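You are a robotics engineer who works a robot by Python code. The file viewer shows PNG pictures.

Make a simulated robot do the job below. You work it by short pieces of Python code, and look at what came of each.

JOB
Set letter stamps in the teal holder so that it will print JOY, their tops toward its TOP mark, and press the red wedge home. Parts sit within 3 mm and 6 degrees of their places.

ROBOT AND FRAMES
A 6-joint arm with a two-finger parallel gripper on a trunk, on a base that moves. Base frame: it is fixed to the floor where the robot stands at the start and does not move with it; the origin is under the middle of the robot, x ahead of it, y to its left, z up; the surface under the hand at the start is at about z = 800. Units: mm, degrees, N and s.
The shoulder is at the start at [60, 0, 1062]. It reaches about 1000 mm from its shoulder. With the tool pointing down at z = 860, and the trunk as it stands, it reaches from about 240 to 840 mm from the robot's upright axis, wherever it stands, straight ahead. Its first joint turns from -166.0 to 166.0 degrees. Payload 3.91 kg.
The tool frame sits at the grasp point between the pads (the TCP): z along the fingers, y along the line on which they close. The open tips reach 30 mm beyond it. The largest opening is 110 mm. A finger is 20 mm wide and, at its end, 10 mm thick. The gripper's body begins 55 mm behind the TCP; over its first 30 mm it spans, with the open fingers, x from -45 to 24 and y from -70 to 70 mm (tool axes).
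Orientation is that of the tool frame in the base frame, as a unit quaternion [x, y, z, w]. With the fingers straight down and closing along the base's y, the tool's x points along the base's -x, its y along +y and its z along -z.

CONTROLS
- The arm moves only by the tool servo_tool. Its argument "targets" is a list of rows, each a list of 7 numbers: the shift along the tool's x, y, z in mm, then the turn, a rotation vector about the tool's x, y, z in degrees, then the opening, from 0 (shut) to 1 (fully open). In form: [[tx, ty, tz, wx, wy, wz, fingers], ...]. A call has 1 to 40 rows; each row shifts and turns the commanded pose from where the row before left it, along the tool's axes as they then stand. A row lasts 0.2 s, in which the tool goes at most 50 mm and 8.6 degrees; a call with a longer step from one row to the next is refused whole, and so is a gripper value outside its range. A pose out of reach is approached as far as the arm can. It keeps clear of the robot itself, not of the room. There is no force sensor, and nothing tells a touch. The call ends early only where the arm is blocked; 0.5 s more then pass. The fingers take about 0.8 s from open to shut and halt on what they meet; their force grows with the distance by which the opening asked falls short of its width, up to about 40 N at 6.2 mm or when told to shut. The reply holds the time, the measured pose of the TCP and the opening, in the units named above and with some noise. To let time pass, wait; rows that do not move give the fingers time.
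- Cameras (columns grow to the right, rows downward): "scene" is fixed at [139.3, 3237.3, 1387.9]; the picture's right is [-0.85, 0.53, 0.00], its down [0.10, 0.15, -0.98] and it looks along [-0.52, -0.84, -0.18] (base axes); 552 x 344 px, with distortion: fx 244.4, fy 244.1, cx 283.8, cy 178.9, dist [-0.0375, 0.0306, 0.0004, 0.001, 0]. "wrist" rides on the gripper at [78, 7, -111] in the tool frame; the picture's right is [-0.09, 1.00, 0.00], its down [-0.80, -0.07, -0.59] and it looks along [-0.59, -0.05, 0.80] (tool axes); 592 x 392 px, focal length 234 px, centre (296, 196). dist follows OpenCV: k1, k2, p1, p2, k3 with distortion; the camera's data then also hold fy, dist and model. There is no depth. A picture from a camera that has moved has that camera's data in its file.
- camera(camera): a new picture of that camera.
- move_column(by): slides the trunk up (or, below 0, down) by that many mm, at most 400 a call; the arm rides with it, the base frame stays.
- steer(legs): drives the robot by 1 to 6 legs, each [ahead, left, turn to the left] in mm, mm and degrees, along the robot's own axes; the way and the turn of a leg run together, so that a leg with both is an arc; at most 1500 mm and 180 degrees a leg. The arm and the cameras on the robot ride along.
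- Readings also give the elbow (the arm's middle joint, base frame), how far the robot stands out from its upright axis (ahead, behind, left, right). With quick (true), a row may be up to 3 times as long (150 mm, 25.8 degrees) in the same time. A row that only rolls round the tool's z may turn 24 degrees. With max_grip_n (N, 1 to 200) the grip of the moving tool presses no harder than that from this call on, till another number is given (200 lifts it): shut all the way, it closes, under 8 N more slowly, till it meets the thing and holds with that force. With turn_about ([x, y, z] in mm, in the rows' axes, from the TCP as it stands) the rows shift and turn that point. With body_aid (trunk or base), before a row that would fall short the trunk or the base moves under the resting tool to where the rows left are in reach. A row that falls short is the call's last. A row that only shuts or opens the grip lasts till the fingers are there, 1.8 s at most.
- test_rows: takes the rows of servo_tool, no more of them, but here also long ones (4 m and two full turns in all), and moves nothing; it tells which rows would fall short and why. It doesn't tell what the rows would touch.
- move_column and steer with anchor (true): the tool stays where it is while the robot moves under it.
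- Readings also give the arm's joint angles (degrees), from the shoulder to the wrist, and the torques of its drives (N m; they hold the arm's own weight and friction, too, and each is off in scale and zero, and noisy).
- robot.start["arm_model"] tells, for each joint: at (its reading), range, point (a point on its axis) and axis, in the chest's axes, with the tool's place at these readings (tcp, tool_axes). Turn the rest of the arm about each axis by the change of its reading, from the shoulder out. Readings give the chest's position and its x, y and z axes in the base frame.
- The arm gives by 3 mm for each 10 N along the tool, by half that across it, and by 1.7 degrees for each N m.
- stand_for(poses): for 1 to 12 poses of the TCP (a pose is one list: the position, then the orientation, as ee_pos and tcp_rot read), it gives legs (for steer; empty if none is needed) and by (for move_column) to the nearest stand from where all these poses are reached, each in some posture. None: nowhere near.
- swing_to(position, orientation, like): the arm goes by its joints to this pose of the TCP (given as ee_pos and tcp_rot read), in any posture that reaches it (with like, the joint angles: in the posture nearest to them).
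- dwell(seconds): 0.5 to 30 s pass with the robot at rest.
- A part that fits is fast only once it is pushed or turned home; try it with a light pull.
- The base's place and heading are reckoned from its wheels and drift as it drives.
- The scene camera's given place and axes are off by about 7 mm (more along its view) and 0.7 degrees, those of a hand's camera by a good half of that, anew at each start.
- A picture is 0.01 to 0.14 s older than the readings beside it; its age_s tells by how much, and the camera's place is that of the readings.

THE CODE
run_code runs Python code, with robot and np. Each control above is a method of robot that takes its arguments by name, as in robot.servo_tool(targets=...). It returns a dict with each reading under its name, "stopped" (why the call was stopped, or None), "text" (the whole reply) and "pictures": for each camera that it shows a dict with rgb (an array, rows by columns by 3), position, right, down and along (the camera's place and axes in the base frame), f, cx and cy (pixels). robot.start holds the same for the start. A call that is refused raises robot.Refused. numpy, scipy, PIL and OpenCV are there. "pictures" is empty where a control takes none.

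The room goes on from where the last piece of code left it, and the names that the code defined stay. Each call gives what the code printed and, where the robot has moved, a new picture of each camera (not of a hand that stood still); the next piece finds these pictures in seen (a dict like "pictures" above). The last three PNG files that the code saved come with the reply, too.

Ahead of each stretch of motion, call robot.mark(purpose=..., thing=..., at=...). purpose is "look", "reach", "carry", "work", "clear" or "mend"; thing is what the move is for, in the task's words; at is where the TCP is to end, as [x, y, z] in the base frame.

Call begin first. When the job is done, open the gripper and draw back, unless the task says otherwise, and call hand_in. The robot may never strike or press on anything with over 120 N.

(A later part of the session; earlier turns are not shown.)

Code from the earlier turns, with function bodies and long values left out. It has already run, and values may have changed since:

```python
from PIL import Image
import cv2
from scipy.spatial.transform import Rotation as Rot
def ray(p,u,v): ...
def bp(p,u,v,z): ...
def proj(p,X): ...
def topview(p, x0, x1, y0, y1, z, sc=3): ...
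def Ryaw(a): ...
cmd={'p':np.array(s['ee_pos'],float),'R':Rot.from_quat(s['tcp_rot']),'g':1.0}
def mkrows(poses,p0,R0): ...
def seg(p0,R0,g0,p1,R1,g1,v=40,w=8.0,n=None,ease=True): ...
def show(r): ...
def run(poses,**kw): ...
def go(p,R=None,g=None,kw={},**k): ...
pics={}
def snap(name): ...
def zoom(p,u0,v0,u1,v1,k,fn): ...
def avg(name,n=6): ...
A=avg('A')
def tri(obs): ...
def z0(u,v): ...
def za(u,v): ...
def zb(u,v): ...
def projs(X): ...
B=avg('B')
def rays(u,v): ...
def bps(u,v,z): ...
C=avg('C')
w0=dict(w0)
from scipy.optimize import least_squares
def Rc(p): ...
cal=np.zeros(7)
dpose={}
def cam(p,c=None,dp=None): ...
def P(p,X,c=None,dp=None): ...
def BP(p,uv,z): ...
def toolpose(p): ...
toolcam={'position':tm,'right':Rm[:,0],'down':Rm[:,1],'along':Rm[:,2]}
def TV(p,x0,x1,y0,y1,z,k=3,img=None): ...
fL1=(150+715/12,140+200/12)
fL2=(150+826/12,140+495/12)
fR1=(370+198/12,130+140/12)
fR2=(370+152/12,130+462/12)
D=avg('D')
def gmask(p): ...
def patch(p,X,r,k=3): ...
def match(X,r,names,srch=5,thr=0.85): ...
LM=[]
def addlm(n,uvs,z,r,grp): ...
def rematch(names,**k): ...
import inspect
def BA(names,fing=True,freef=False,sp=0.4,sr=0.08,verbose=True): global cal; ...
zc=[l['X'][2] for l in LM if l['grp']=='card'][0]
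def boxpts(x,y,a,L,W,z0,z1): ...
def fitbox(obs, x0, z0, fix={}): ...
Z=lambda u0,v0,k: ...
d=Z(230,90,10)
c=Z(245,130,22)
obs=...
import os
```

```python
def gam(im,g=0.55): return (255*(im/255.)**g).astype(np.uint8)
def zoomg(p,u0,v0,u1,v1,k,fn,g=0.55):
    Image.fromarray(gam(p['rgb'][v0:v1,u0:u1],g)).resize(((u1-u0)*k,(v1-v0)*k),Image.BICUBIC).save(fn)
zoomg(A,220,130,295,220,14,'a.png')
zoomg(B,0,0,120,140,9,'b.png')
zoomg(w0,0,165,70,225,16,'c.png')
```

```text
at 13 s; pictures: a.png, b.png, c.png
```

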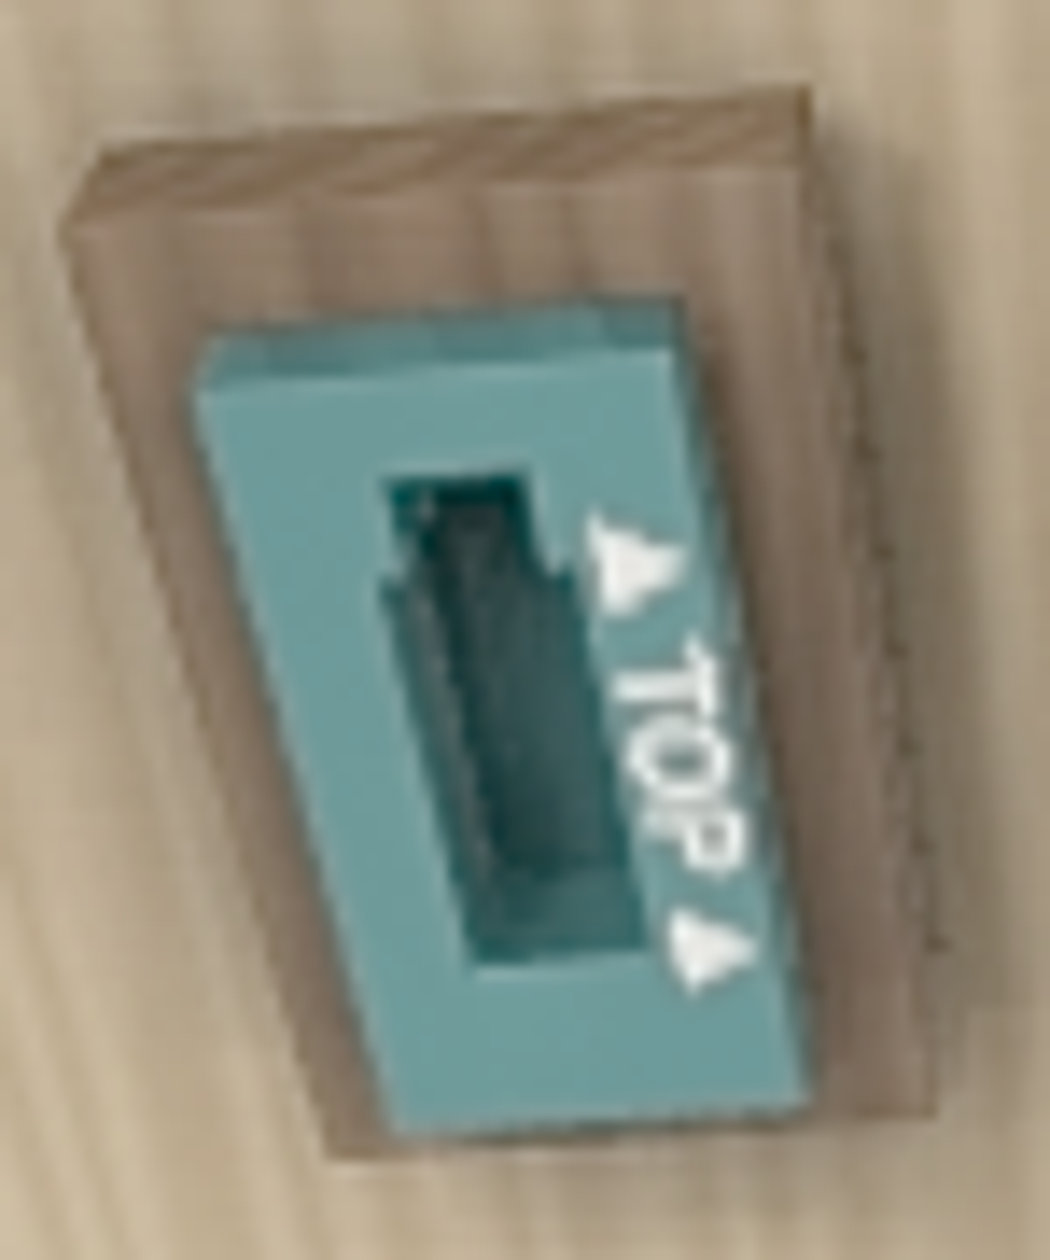

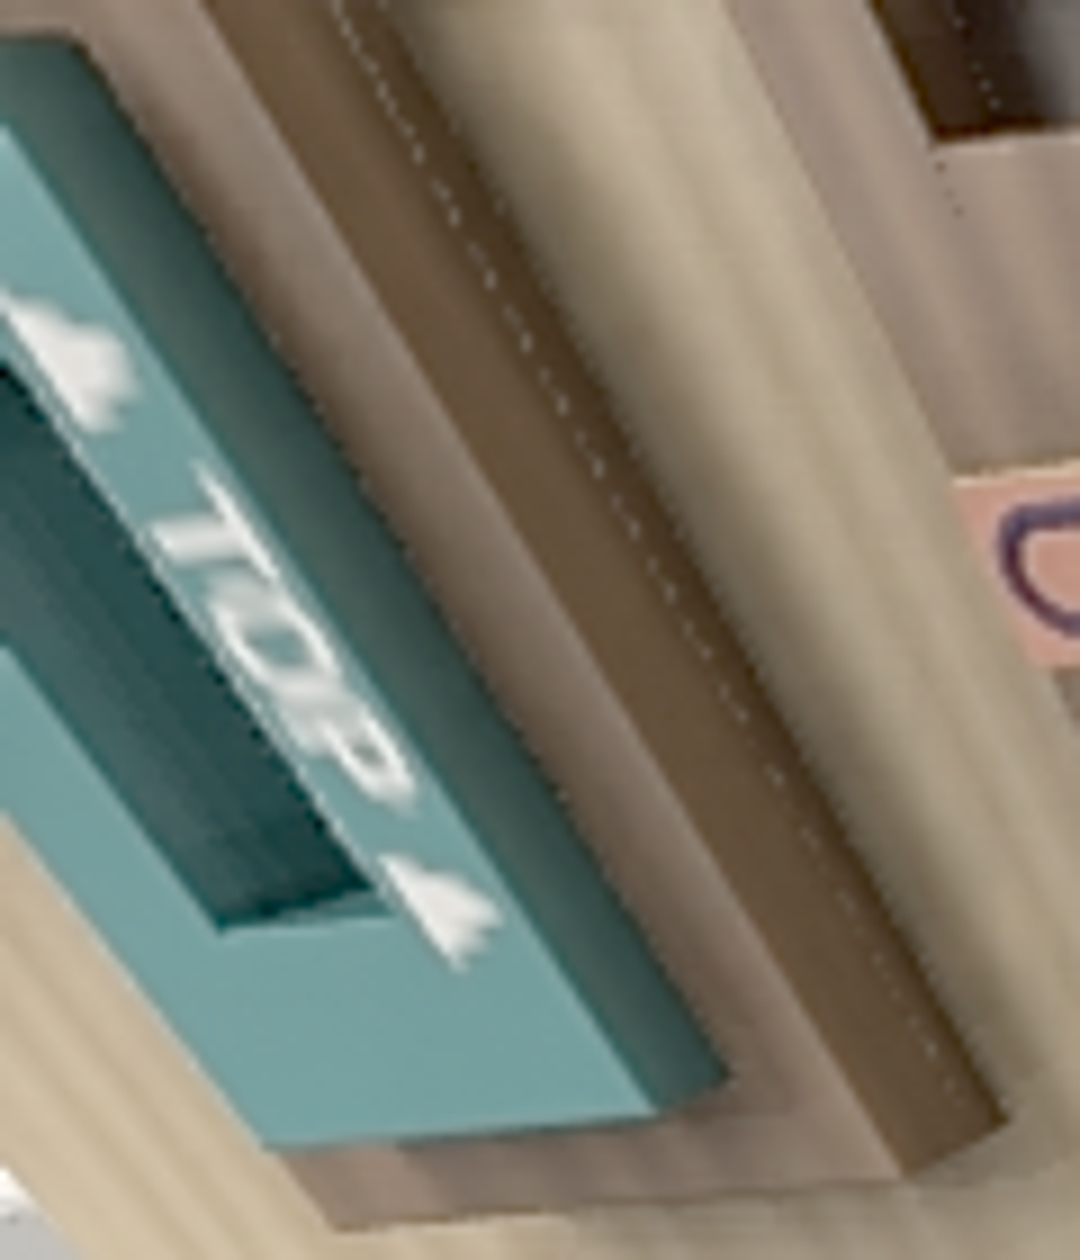

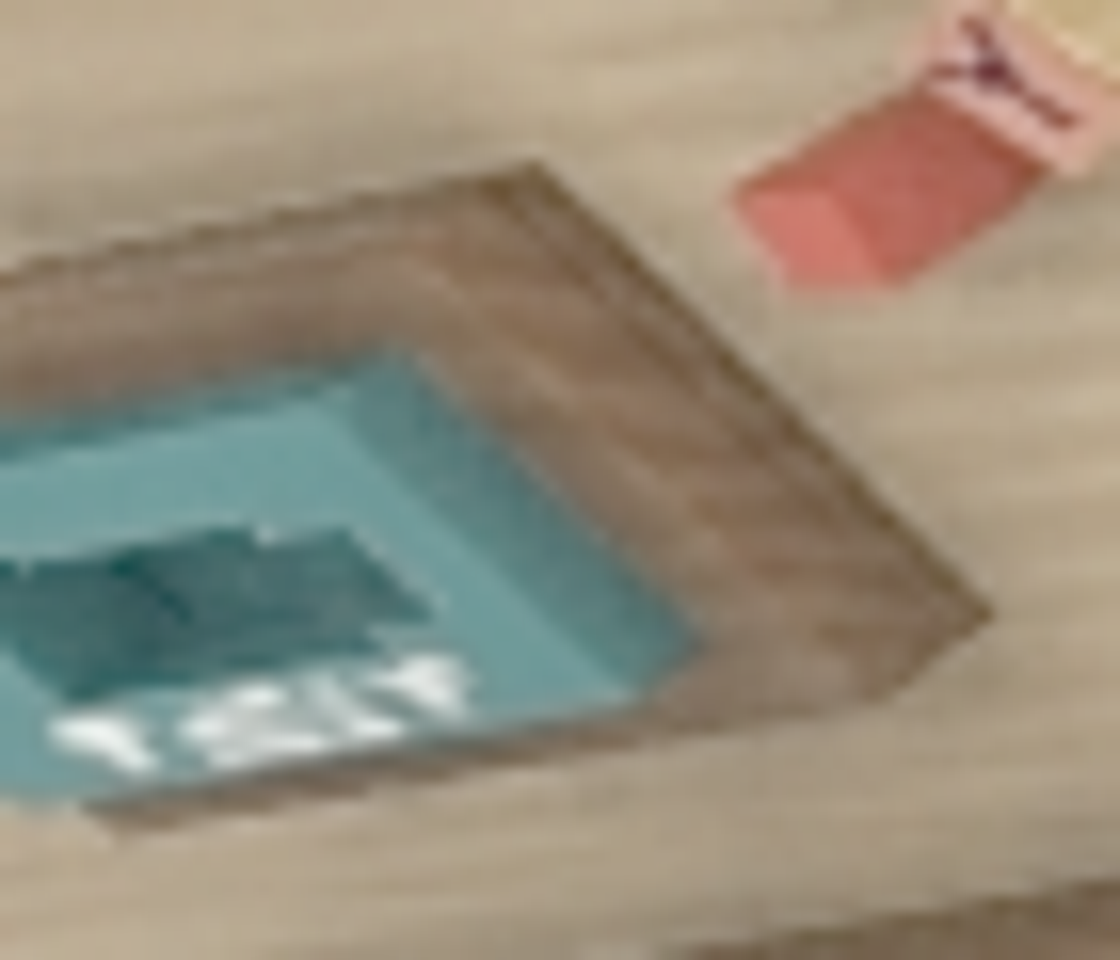

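```python
def TRI(*obs):
    f=lambda X:np.concatenate([P(p,X)-uv for p,uv in obs])
    S=least_squares(f,BP(obs[0][0],obs[0][1],825.)); return S.x.round(1),float(np.abs(S.fun).max().round(2))
a=Z(220,130,14); b=Z(0,0,9); c0=Z(0,165,16)
print('teal far top',TRI((A,a(810,1102)),(B,b(657,1113))))
print('teal far near',TRI((A,a(392,1138)),(B,b(268,1152))))
print('slot far near',TRI((A,a(472,970)),(B,b(218,935))))
print('slot far top',TRI((A,a(652,948)),(B,b(395,915))))
print('base far top',TRI((A,a(937,1115)),(B,b(905,1178))))
print('base far near',TRI((A,a(330,1162)),(B,b(335,1232))))
print('teal left top',TRI((A,a(672,350)),(w0,c0(635,695))))
print('teal left near',TRI((A,a(192,393)),(w0,c0(320,400))))
print('teal foot',TRI((A,a(683,297)),(w0,c0(705,642)),(B,b(72,35))))
print('base foot',TRI((A,a(808,88)),(w0,c0(992,612))))
for z in (834,):
    for n,uv in dict(n1=(385,480),n2=(527,468),s1=(380,588),s2=(572,572),s3=(472,970),s4=(652,948),t1=(192,393),t2=(672,350),t3=(810,1102),t4=(392,1138)).items(): print(n,BP(A,a(*uv),z).round(1))
for z in (810,814,818,822): print('floor',z,BP(A,a(500,868),z).round(1),BP(A,a(630,858),z).round(1))
```

```text
teal far top (array([ 460.1, -247.6,  831.3]), 0.24)
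teal far near (array([ 411.5, -253.5,  830.4]), 0.21)
slot far near (array([ 423. , -228.8,  831.2]), 0.09)
slot far top (array([ 443. , -226.4,  830.6]), 0.36)
base far top (array([ 474.2, -259.5,  818.9]), 0.29)
base far near (array([ 400.3, -267.7,  819.1]), 0.14)
teal left top (array([ 449.2, -153.3,  829.1]), 0.1)
teal left near (array([ 401.6, -158.3,  828.6]), 0.43)
teal foot (array([ 449.1, -152.3,  819.2]), 0.33)
base foot (array([ 461.1, -138.2,  798.7]), 0.19)
n1 [ 420.5 -165.5  834. ]
n2 [ 434.8 -163.9  834. ]
s1 [ 418.7 -177.9  834. ]
s2 [ 438.4 -175.7  834. ]
s3 [ 423.6 -226.6  834. ]
s4 [ 443.8 -223.2  834. ]
t1 [ 402.6 -156.1  834. ]
t2 [ 450.  -150.8  834. ]
t3 [ 460.5 -244.8  834. ]
t4 [ 412.2 -250.9  834. ]
floor 810 [ 423.1 -229.6  810. ] [ 438.4 -227.9  810. ]
floor 814 [ 423.9 -226.8  814. ] [ 439.1 -225.1  814. ]
floor 818 [ 424.7 -224.   818. ] [ 439.7 -222.3  818. ]
floor 822 [ 425.5 -221.2  822. ] [ 440.3 -219.5  822. ]
at 13 s; pictures: none, as the robot has not moved
```

```python
T=np.array([459.7,120.6,852.2])
robot.mark(purpose='reach',thing='letter stamp J',at=T.tolist())
Rg=Ryaw(191.8)
ps=seg(cmd['p'],cmd['R'],cmd['g'],T,Rg,36/110,n=5)
ps=[(p_,R_,36/110) for p_,R_,g_ in ps]
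ps+=[(T,Rg,36/110),(T,Rg,0.0)]
r=run(ps,max_grip_n=25)
E=avg('E'); print(toolpose(E)[1].round(2))
zoom(E,230,110,360,240,9,'a.png')
```

```text
t 15.9 pos [460.6, 119.1, 852.2] err [ 0.9 -1.5  0. ] yaw -168.3 roterr [ 0.1   0.13 -0.09] grip 18.9 stopped None
  j [-25.4, 46.3, 0.0, 103.8, 0.3, 29.9, 13.4] tq [-0.16, -14.14, 0.47, -2.78, -0.83, -0.39, 0.1] base [1.4, -3.1, -0.1] chest [1.3, 0.4, 1062.7]
[459.14 120.12 852.45]
at 16 s; pictures: scene, wrist, a.png
```

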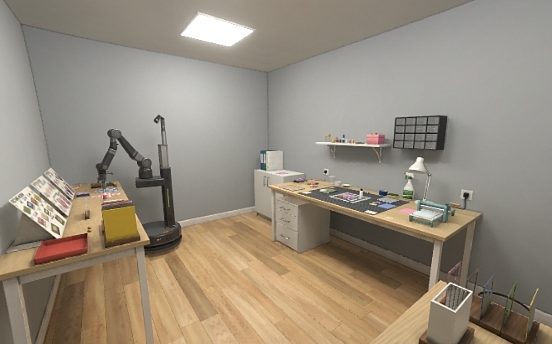

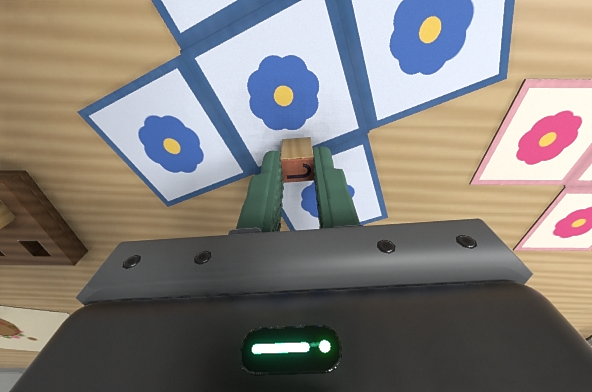

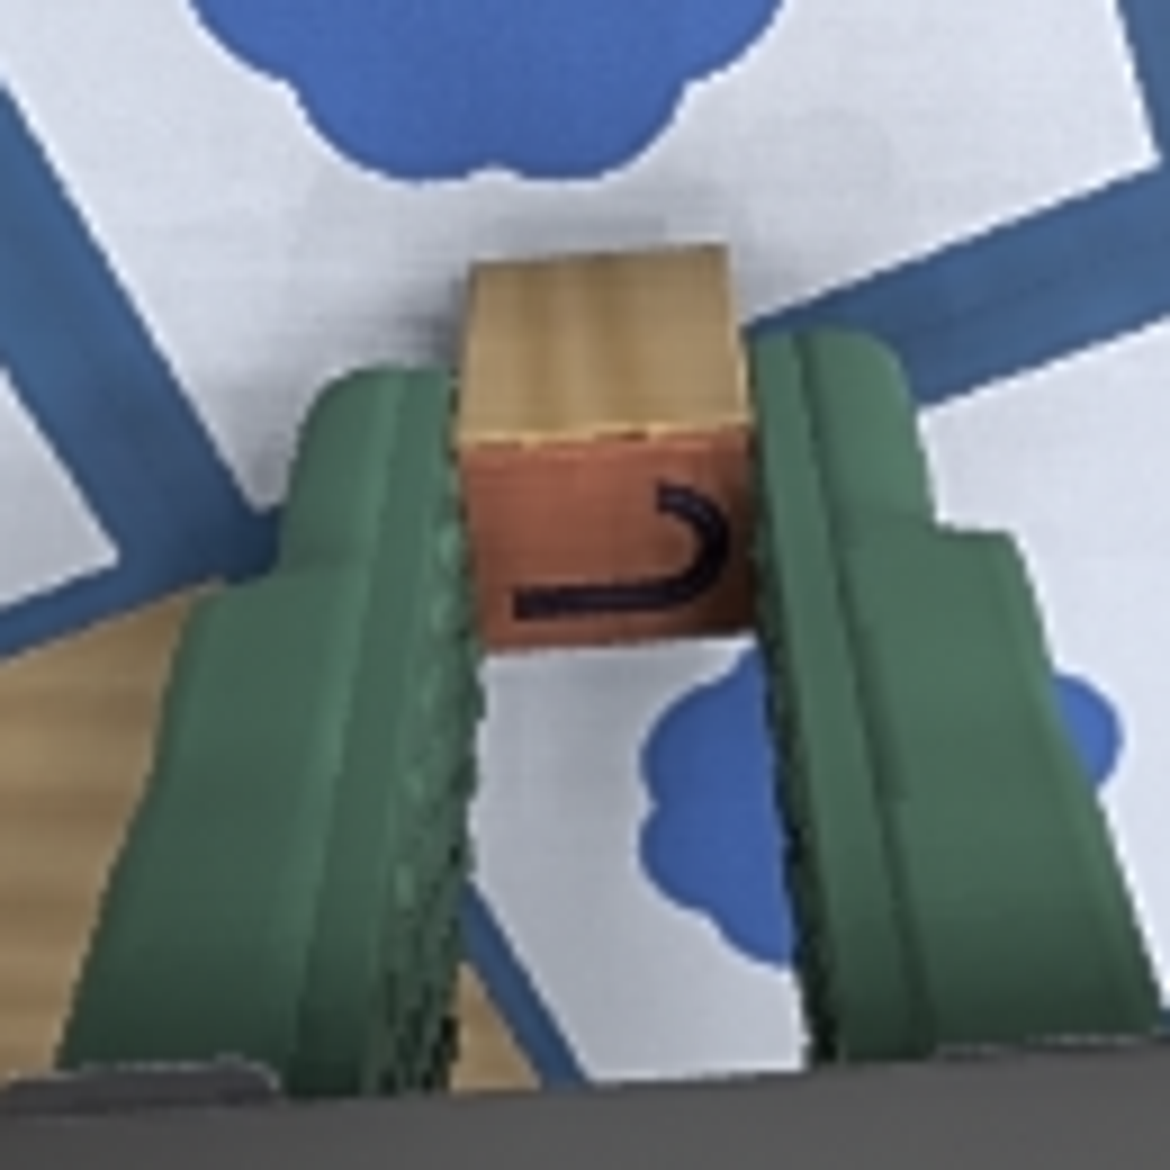

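```python
e=Z(230,110,9)
tc=dict(toolcam)
def fit_tool(obs,x0,fix={}):
    # box in the tool frame: centre of top face (x,y,z), tilt about y, tilt about x, yaw; L along y, W along x, H along +z
    def pts(x):
        R=Rot.from_rotvec(np.radians([x[4],x[3],x[5]])).as_matrix()
        return {(i,j,k):np.array(x[:3])+R@np.array([i*x[7]/2,j*x[6]/2,k*x[8]]) for i in(-1,1) for j in(-1,1) for k in(0,1)}
    def f(x):
        b=pts(x); return np.concatenate([(P(toolcam,b[k])-uv)/0.3 for k,uv in obs]+[[(x[i]-v)/sg for i,(v,sg) in fix.items()]])
    S=least_squares(f,x0); print('top xyz',S.x[:3].round(2),'tilt y,x,yaw',S.x[3:6].round(2),'LWH',S.x[6:].round(2),'rms px',(0.3*np.sqrt(np.mean(S.fun[:2*len(obs)]**2))).round(2)); return S.x,pts(S.x)
obs=[((1,-1,1),e(472,264)),((1,1,1),e(727,243)),((1,-1,0),e(458,446)),((1,1,0),e(750,423)),((-1,-1,0),e(482,655)),((-1,1,0),e(757,632))]
xJ,bJ=fit_tool(obs,[0,0,19,0,0,0,19.3,15.2,33],fix={3:(0,0.3),4:(0,0.3),2:(18.7,1.0),8:(33.1,1.0)})
def path(wps,v=40,w=8.0,rad=25):
    # smooth path through waypoints [(p,R,g)], corners rounded; starts at the commanded pose
    W=[(cmd['p'],cmd['R'],cmd['g'])]+[(np.array(p,float),R,g) for p,R,g in wps]
    cost=[max(np.linalg.norm(b_[0]-a_[0])/v,np.degrees((a_[1].inv()*b_[1]).magnitude())/w,1e-3) for a_,b_ in zip(W,W[1:])]
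    return W,cost
def multi(wps,**k):
    ps=[];p,R,g=cmd['p'],cmd['R'],cmd['g']
    for w in wps:
        q,Q,h=np.array(w[0],float),w[1],w[2]; o=dict(ease=False,v=45,w=8.2); o.update(w[3] if len(w)>3 else {})
        ps+=seg(p,R,g,q,Q,h,**o); p,R,g=q,Q,h
    return ps
Rp=Ryaw(276.3)
H=np.array([432.1,-219.1,893.0])
ps=multi([(cmd['p']+[0,0,12],Rg,0,dict(n=1)),(cmd['p']+[0,-4,36],Rg,0,dict(n=1)),([457,95,910],Ryaw(198),0,dict(n=1)),([434,-200,912],Ryaw(272),0),([432.3,-216,902],Rp,0,dict(n=1)),(H,Rp,0,dict(n=2))])
print(len(ps),robot.test_rows(targets=mkrows(ps,cmd['p'],cmd['R']))['text'])
robot.mark(purpose='carry',thing='letter stamp J',at=[432.1,-219.1,866])
r=run(ps)
```

```text
top xyz [ 0.52  0.6  19.25] tilt y,x,yaw [-0.2   0.17  0.62] LWH [19.47 16.24 30.88] rms px 0.2
16 every row is in reach
t 20.3 pos [432.0, -219.6, 891.7] err [-0.1 -0.5 -1.3] yaw -83.7 roterr [0.14 0.33 0.02] grip 19.0 stopped None
  j [21.8, 42.0, 0.0, 101.1, -0.1, 37.1, -118.1] tq [0.19, -14.4, 0.54, -3.96, -1.03, -0.4, 0.03] base [1.4, -3.1, -0.1] chest [1.5, -0.9, 1062.7]
at 20 s; pictures: scene, wrist
```

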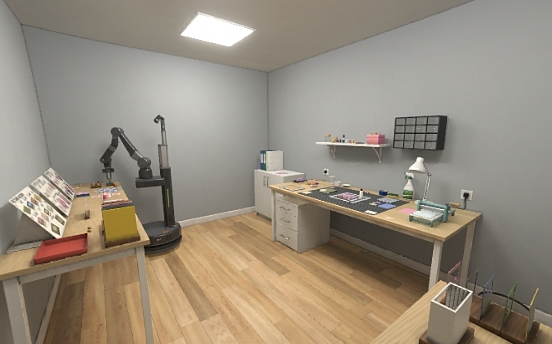

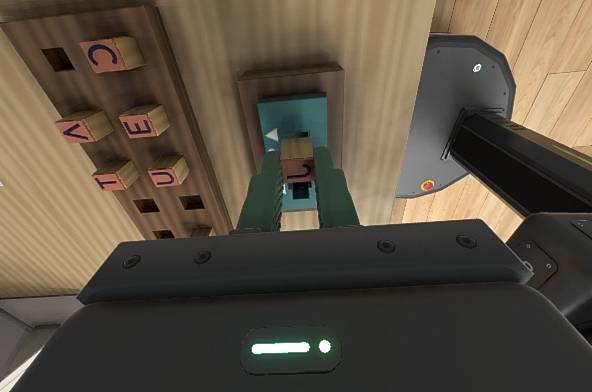

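```python
def tp(p):
    Rt,tt=toolpose(p); print('tool',tt.round(2),'vs cmd',(tt-cmd['p']).round(2),'rot',np.degrees((Rot.from_matrix(Rt)*cmd['R'].inv()).as_rotvec()).round(2)); return Rt,tt
F=avg('F'); tp(F)
zoomg(F,230,80,370,220,9,'a.png',0.7)
zoom(F,0,0,592,260,3,'b.png')
```

```text
tool [ 432.83 -219.53  892.75] vs cmd [ 0.73 -0.43 -0.25] rot [ 0.18  0.26 -0.03]
at 20 s; pictures: a.png, b.png
```

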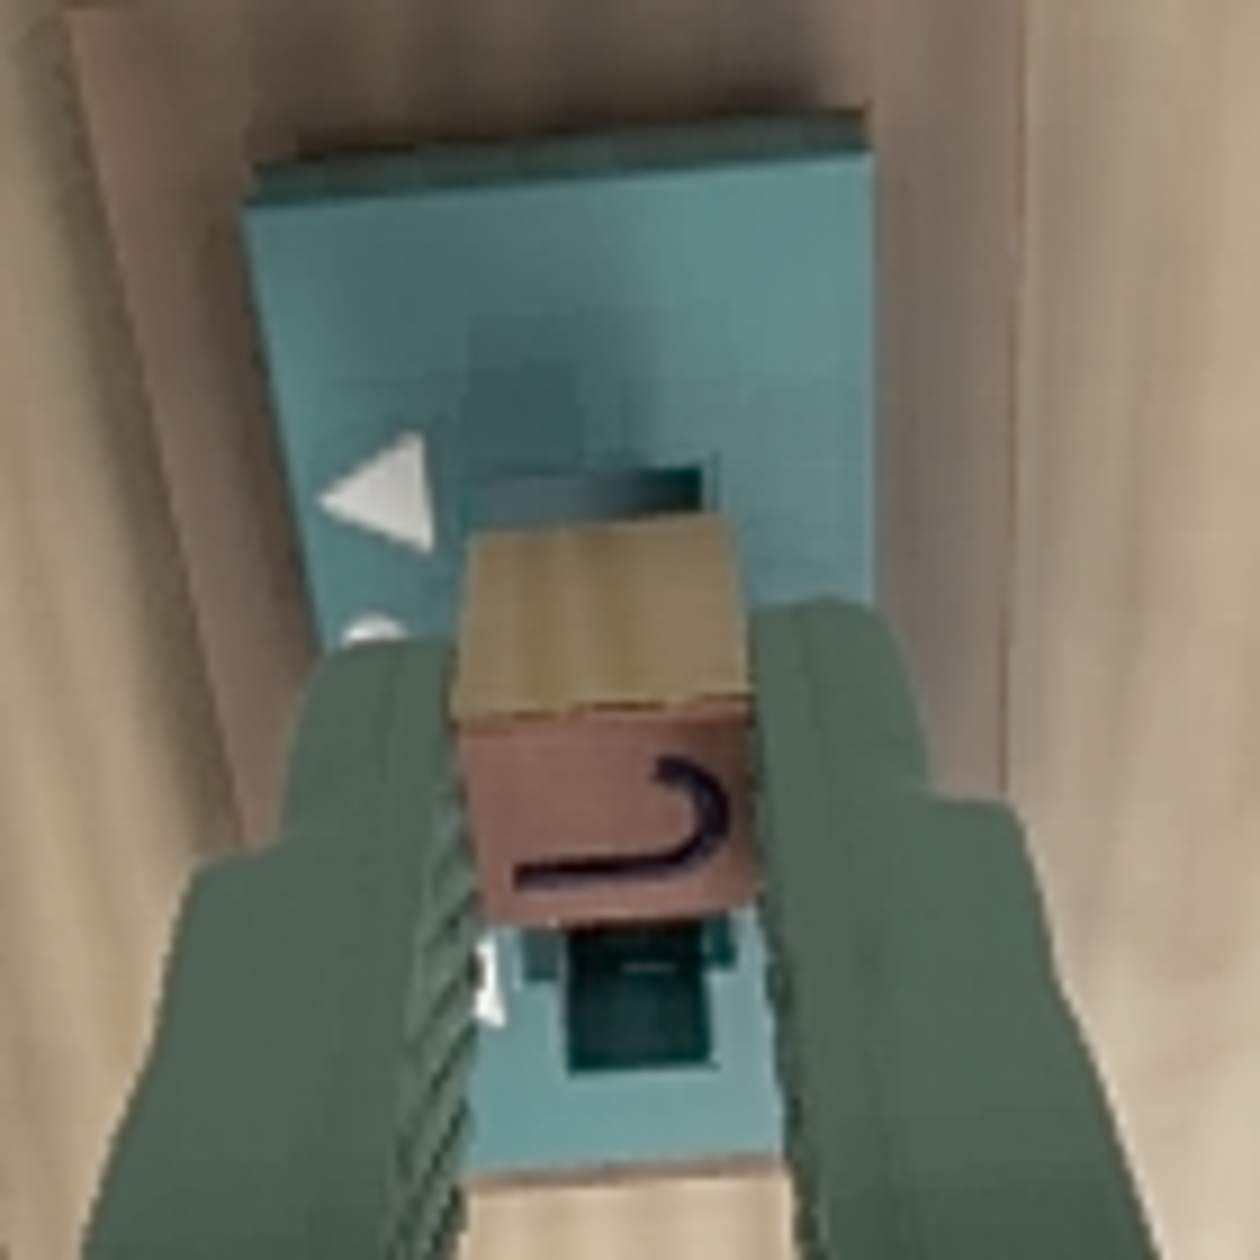

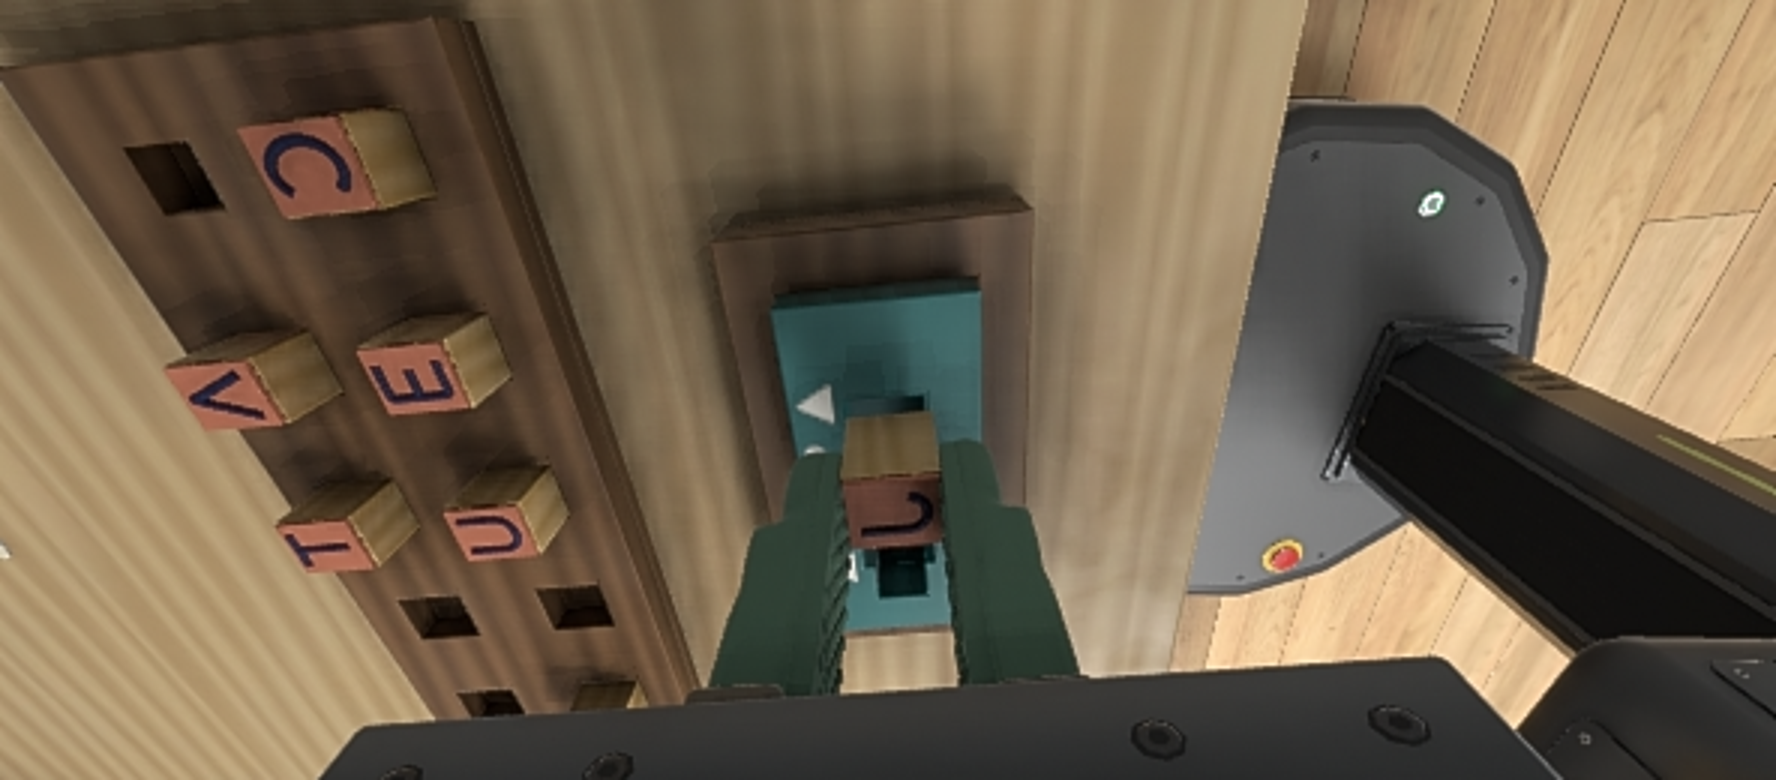

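```python
addlm('F',[(175,178),(440,617),(574,607)],817.6,11,'rack')
addlm('F',[(305,167),(225,395),(405,378),(490,533),(320,547)],839.2,7,'rstamp')
addlm('F',[(817,404)],830.5,6,'holder')
for l in LM:
    if l['grp']=='holder': l['X']=BP(A,P(A,l['X']),830.5) if l['X'][2]<829 else l['X']
for p in (E,F):
    m=np.zeros((392,592),np.uint8); m[134:190,277:320]=1; p['extra']=m
def gmask(p):
    im=p['rgb'].astype(int); m=np.zeros((392,592),np.uint8)
    cv2.fillPoly(m,[np.array([[0,392],[0,345],[74,300],[110,234],[490,214],[535,275],[592,330],[592,392]])],1)
    g=((im[...,1]>im[...,0]*1.2+2)&(im[...,1]>im[...,2]*1.13)).astype(np.uint8); g[:139]=0; g[:,:120]=0; g[:,490:]=0
    g=cv2.morphologyEx(g,cv2.MORPH_OPEN,np.ones((3,3)))
    return cv2.dilate(m|g,np.ones((5,5)))
for p in pics.values(): p.pop('mask',None)
LM=[l for l in LM if l['grp'] not in('J',)]
rematch('0ABCDEF',srch=4,thr=0.75); BA('0ABCDEF')
rematch('0ABCDEF',srch=3,thr=0.75); BA('0ABCDEF')
print([(l['grp'],''.join(l['obs'])) for l in LM if 'F' in l['obs'] or l['grp']=='holder'])
zoomg(F,270,120,330,160,24,'a.png',0.6)
zoomg(F,275,170,325,215,24,'b.png',0.5)
```

```text
cost 38.2 cal [ 0.07 -0.19  0.19 -0.69  0.88  8.11 -0.  ] sd [0.07 0.06 0.06 0.32 0.27 0.65 0.01] cam in tool [  72.56    6.04 -105.29]
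z {'Y': 832.9, 'card': 800.4, 'card2': 800.6, 'holder': 831.0, 'paper': 800.6, 'rack': 817.0, 'rstamp': 839.1} finger [0.42 0.39 9.5 ]
  0 29 rms px 0.16 [-0.08 -0.02 -0.03 -0.16  0.31  0.09]
  A 23 rms px 0.06 [ 0.02 -0.04  0.06  0.29  0.15  0.06]
  B 19 rms px 0.06 [ 0.04 -0.09 -0.05  0.1   0.22 -0.3 ]
  C 16 rms px 0.10 [-0.07 -0.    0.04  0.1  -0.39 -0.  ]
  D 23 rms px 0.04 [-0.03  0.06  0.01 -0.54  0.04  0.19]
  E 13 rms px 0.07 [ 0.01 -0.02 -0.03  0.44 -0.53  0.24]
  F 13 rms px 0.06 [-0.02  0.03  0.02 -0.26  0.11 -0.3 ]
cost 38.4 cal [ 0.07 -0.19  0.19 -0.67  0.87  8.11 -0.  ] sd [0.07 0.06 0.06 0.32 0.27 0.65 0.01] cam in tool [  72.56    6.05 -105.29]
z {'Y': 832.8, 'card': 800.4, 'card2': 800.5, 'holder': 831.1, 'paper': 800.6, 'rack': 817.0, 'rstamp': 839.1} finger [0.43 0.39 9.5 ]
  0 30 rms px 0.16 [-0.07 -0.01 -0.03 -0.15  0.31  0.09]
  A 23 rms px 0.06 [ 0.02 -0.05  0.06  0.29  0.15  0.06]
  B 19 rms px 0.06 [ 0.04 -0.09 -0.05  0.1   0.22 -0.3 ]
  C 16 rms px 0.10 [-0.07 -0.    0.04  0.1  -0.38 -0.01]
  D 23 rms px 0.04 [-0.04  0.06  0.01 -0.55  0.04  0.2 ]
  E 13 rms px 0.07 [ 0.01 -0.03 -0.03  0.43 -0.53  0.24]
  F 13 rms px 0.06 [-0.01  0.03  0.02 -0.26  0.11 -0.3 ]
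[('rack', 'F0AD'), ('rack', 'FB'), ('rstamp', 'B0AF'), ('rstamp', 'FAB'), ('rstamp', 'F0'), ('holder', 'A0'), ('holder', 'BA'), ('holder', 'BA'), ('rack', 'F0B'), ('rack', 'F0AD'), ('rack', 'FA'), ('rstamp', 'F0B'), ('rstamp', 'F0AB'), ('rstamp', 'F0AB'), ('rstamp', 'B0AF'), ('rstamp', 'B0AF'), ('holder', 'B0A')]
at 20 s; pictures: a.png, b.png
```

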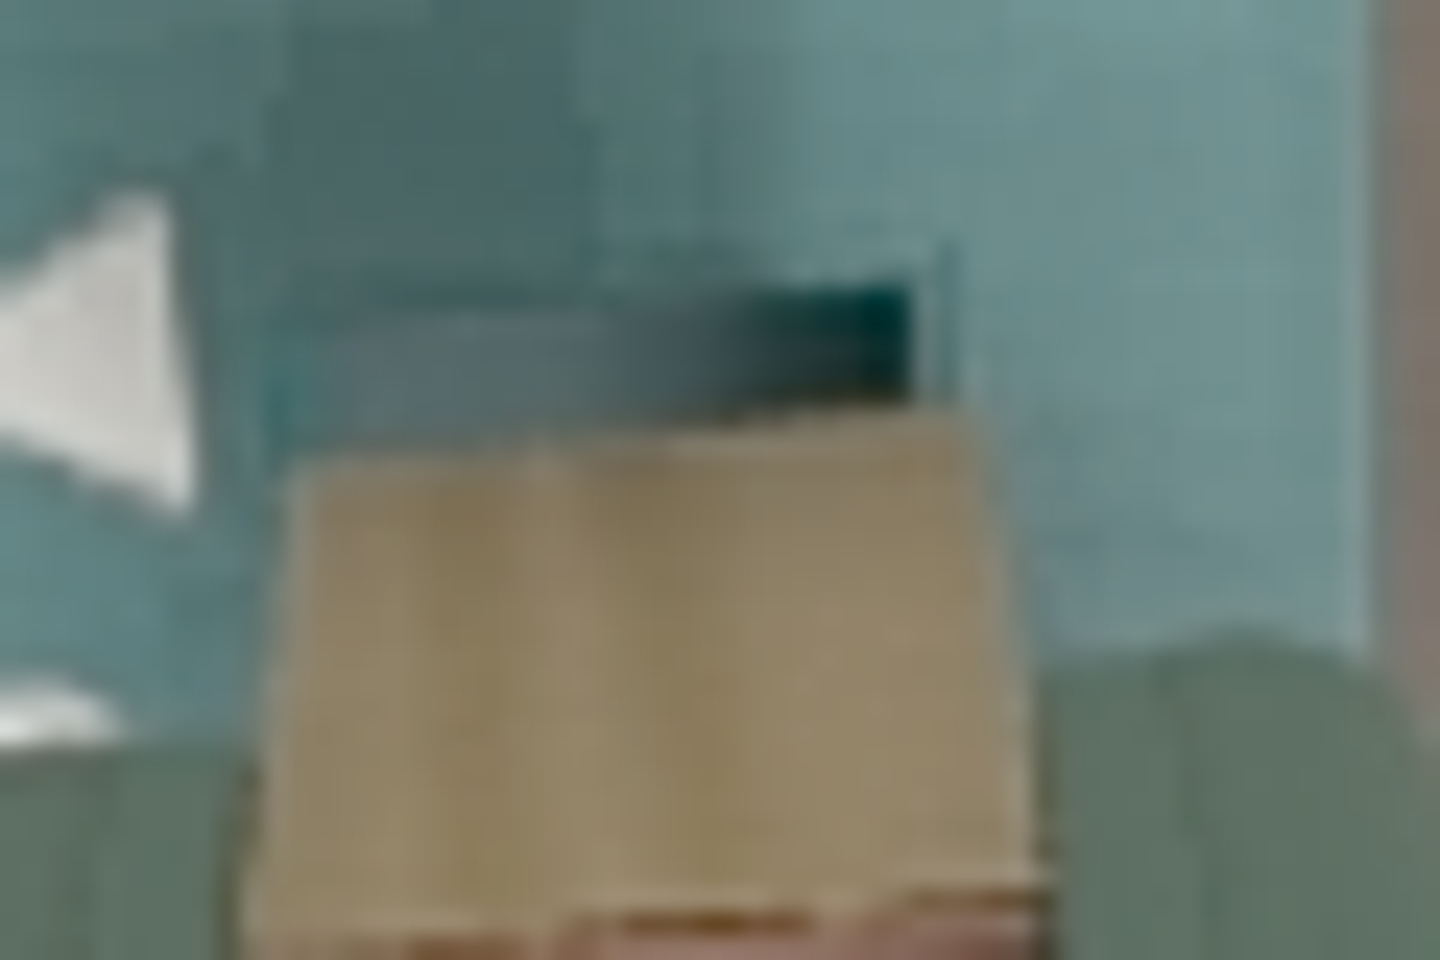

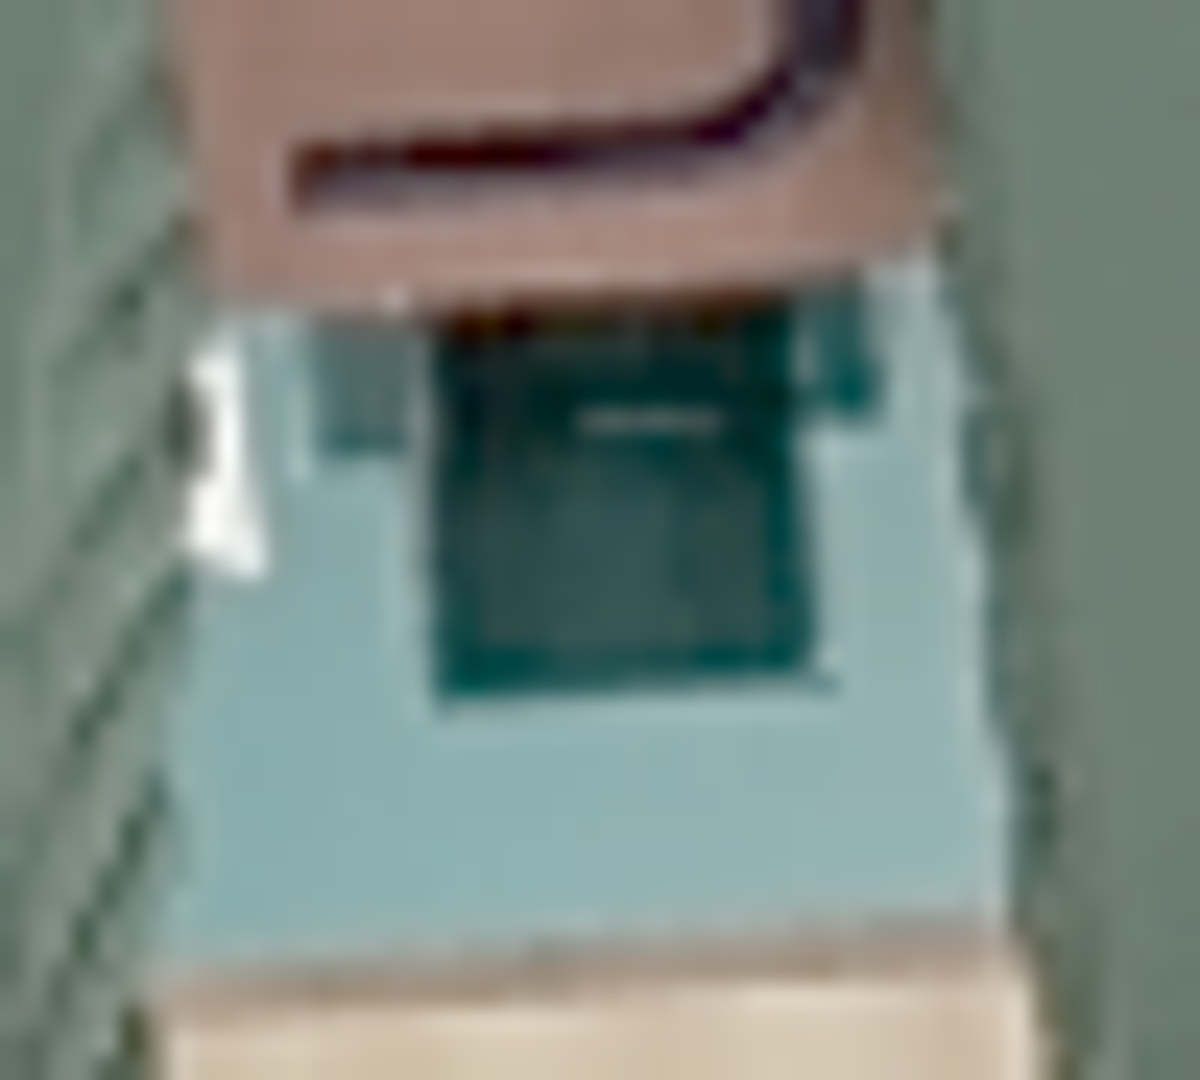

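```python
fa=Z(270,120,24); fb=Z(275,170,24); f9=Z(230,80,9)
zr=830.8
pts={'teal TL':f9(243,210),'teal TR':f9(874,151),'end L':fa(268,325),'end R':fa(912,282),'step L':fb(318,460),'step R':fb(880,422),'notch L':fb(436,712),'notch R':fb(822,680),'tealend L':fb(160,985),'tealend R':fb(1010,915),'tealR2':f9(872,590),'tealL2':f9(322,650)}
W_={k:BP(F,v,zr) for k,v in pts.items()}
hd=lambda v:np.degrees(np.arctan2(v[1],v[0]))
print('headings',hd(W_['teal TL']-W_['teal TR']),hd(W_['tealR2']-W_['teal TR'])-90,hd(W_['tealL2']-W_['teal TL'])-90,hd((W_['notch L']+W_['notch R'])/2-(W_['teal TL']+W_['teal TR'])/2)-90)
ha=6.3
HO=np.array([433.0,-227.4,0]); 
def HF(X,a=None):
    a=np.radians(ha if a is None else a); d=np.asarray(X,float)-HO
    return np.stack([d[...,0]*np.cos(a)+d[...,1]*np.sin(a),-d[...,0]*np.sin(a)+d[...,1]*np.cos(a),d[...,2]],-1)
def FH(h):
    a=np.radians(ha); return HO+np.array([h[0]*np.cos(a)-h[1]*np.sin(a),h[0]*np.sin(a)+h[1]*np.cos(a),h[2]])
for k,v in W_.items(): print(k,v.round(2),HF(v).round(2))
def toolw(p):
    Rt,tt=toolpose(p); dp=dpose.get(id(p))
    if dp is not None:
        Q=Rot.from_rotvec(np.radians(dp[:3])).as_matrix(); tt=p['position']+dp[3:]+Q@(tt-p['position']); Rt=Q@Rt
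    return Rt,tt
RE,tE=toolw(E); print('stamp bottom in tool z',tE[2]-800.4)
zb_=tE[2]-800.4
RF,tF=toolw(F); print(tF)
for n,uv in dict(L=fa(292,468),R=fa(978,412)).items():
    X=BP(toolcam,uv,zb_); print(n,X.round(2),HF(RF@X+tF).round(2))
for zt_ in (18.5,19.5,20.5):
    print(zt_,[BP(toolcam,uv,zt_).round(2).tolist() for uv in (f9(600,709),f9(620,918))])
```

```text
headings 6.022122721441784 5.254516206852102 5.9943530980443285 6.07371664787857
teal TL [ 459.96 -247.61  830.8 ] [ 24.58 -23.05 830.8 ]
teal TR [ 412.36 -252.64  830.8 ] [-23.29 -22.82 830.8 ]
end L [ 443.86 -226.37  830.8 ] [ 1.091e+01 -1.700e-01  8.308e+02]
end R [ 424.08 -228.04  830.8 ] [-8.930e+00  3.400e-01  8.308e+02]
step L [ 438.74 -176.32  830.8 ] [ 11.31  50.14 830.8 ]
step R [ 418.52 -178.26  830.8 ] [ -9.    50.43 830.8 ]
notch L [ 434.36 -164.91  830.8 ] [  8.2   61.96 830.8 ]
notch R [ 420.01 -166.6   830.8 ] [ -6.24  61.85 830.8 ]
tealend L [ 444.91 -151.45  830.8 ] [ 20.17  74.18 830.8 ]
tealend R [ 412.21 -155.39  830.8 ] [-12.76  73.86 830.8 ]
tealR2 [ 409.11 -217.35  830.8 ] [-22.64  12.61 830.8 ]
tealL2 [ 456.13 -211.08  830.8 ] [ 24.78  13.68 830.8 ]
stamp bottom in tool z 52.32794791870242
[ 432.48225008 -219.45025728  892.43648345]
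L [ 7.47 -9.77 52.33] [9.8800e+00 6.7000e-01 8.4004e+02]
R [ 7.33 10.53 52.33] [-1.0420e+01  8.1000e-01  8.4013e+02]
18.5 [[8.79, 0.59, 18.5], [-7.5, 0.51, 18.5]]
19.5 [[8.28, 0.55, 19.5], [-8.15, 0.47, 19.5]]
20.5 [[7.76, 0.5, 20.5], [-8.8, 0.42, 20.5]]
at 20 s; pictures: none, as the robot has not moved
```

```python
HO=FH([1.0,0.1,0]); ha=6.05
ua=np.array([np.cos(np.radians(ha)),np.sin(np.radians(ha)),0]); ul=np.array([-ua[1],ua[0],0]); uz=np.array([0,0,1.])
def localpose(name,grps=('rack','rstamp','holder','card','paper')):
    # refine one picture's pose on the fixed landmarks
    p=pics[name]; obs=[]
    for l in LM:
        if l['grp'] in grps and len(l['obs'])>1:
            names=[n for n in l['obs'] if n!=name]
            o=match(l['X'],l['r'],names+[name],srch=3,thr=0.75)
            if name in o:
                oth=[n for n in o if n!=name and n in l['obs']]
                off=np.mean([BP(pics[n],o[n],l['X'][2])-BP(pics[n],l['obs'][n],l['X'][2]) for n in oth],0)
                obs.append((l['X']+off,o[name]))
    X=np.array([o[0] for o in obs]); U=np.array([o[1] for o in obs])
    f=lambda d:np.concatenate([((P(p,X,None,d)-U)/0.2).ravel(),d[:3]/0.08,d[3:]/0.4])
    S=least_squares(f,np.zeros(6),loss='soft_l1',f_scale=2); dpose[id(p)]=S.x
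    print('localpose',len(obs),S.x.round(2),'rms',(0.2*np.sqrt(np.mean(S.fun[:-6]**2))).round(2))
def held(name):
    m=np.zeros((392,592),np.uint8); m[130:190,275:322]=1; pics[name]['extra']=m; pics[name].pop('mask',None)
T=cmd['p']+1.25*ua+0.2*ul-7.5*uz
r=go(T,n=2)
G=avg('G'); held('G'); tp(G); localpose('G')
RG,tG=toolw(G)
for X in ([7.47,-9.77,52.33],[7.33,10.53,52.33]): print(HF(RG@np.array(X)+tG).round(2))
zoomg(G,255,110,345,215,12,'a.png',0.6)
```

```text
t 21.0 pos [433.5, -218.2, 883.4] err [ 0.2  0.6 -2.1] yaw -83.7 roterr [0.14 0.33 0.02] grip 19.0 stopped None
  j [21.6, 43.1, 0.0, 101.0, -0.1, 36.1, -117.9] tq [0.5, -14.99, 0.91, -3.62, -1.01, -0.4, 0.0] base [1.4, -3.1, -0.1] chest [1.6, -0.8, 1062.7]
tool [ 434.75 -217.56  883.26] vs cmd [ 1.43  1.21 -2.24] rot [ 0.11  0.24 -0.01]
localpose 13 [ 0.03 -0.02 -0.03 -0.18 -0.63  0.66] rms 0.1
[ 11.23   1.65 831.57]
[ -9.07   1.71 831.64]
at 21 s; pictures: scene, wrist, a.png
```

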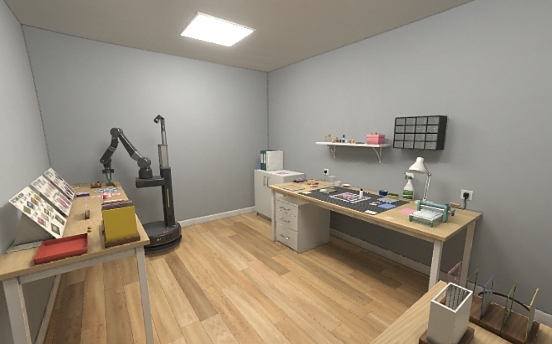

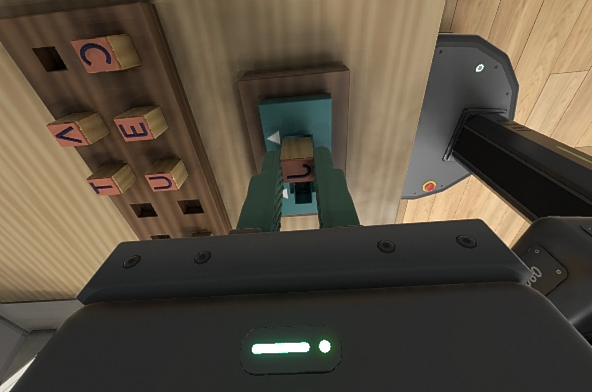

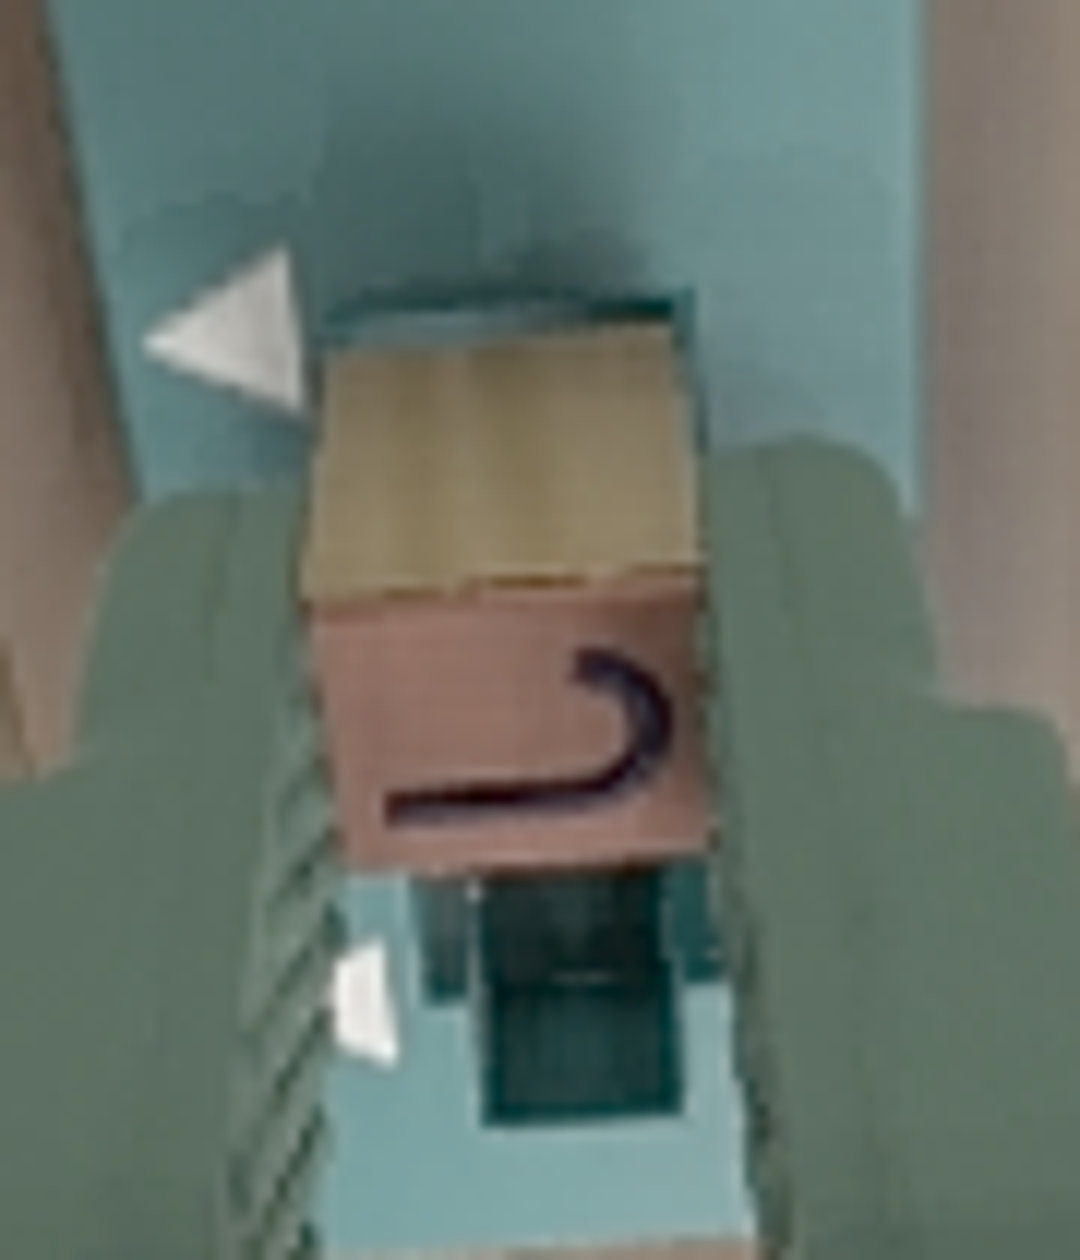

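```python
g=Z(255,110,12)
for n,uv in dict(endR=g(674,298),endRch=g(697,290),stepL=g(425,1005),notchL=g(483,1128),notchR=g(686,1115),tealR=g(920,200),tri=g(140,346),sL=g(325,357),sR=g(675,322)).items(): print(n,HF(BP(G,uv,zr)).round(2))
print('tri F',HF(BP(F,f9(316,500),zr)).round(2))
Image.fromarray(np.hstack([gam(TV(p,405,465,-245,-155,zr,10),0.6).transpose(1,0,2) for p in (F,G)])).save('a.png')
```

```text
endR [-9.480e+00  3.600e-01  8.308e+02]
endRch [-10.85  -0.   830.8 ]
stepL [ 10.34  50.05 830.8 ]
notchL [  7.31  61.3  830.8 ]
notchR [ -7.28  61.45 830.8 ]
tealR [-23.87  -4.23 830.8 ]
tri [2.221e+01 4.700e-01 8.308e+02]
sL [ 11.38   2.15 830.8 ]
sR [ -9.47   1.85 830.8 ]
tri F [2.199e+01 2.500e-01 8.308e+02]
at 21 s; pictures: a.png
```

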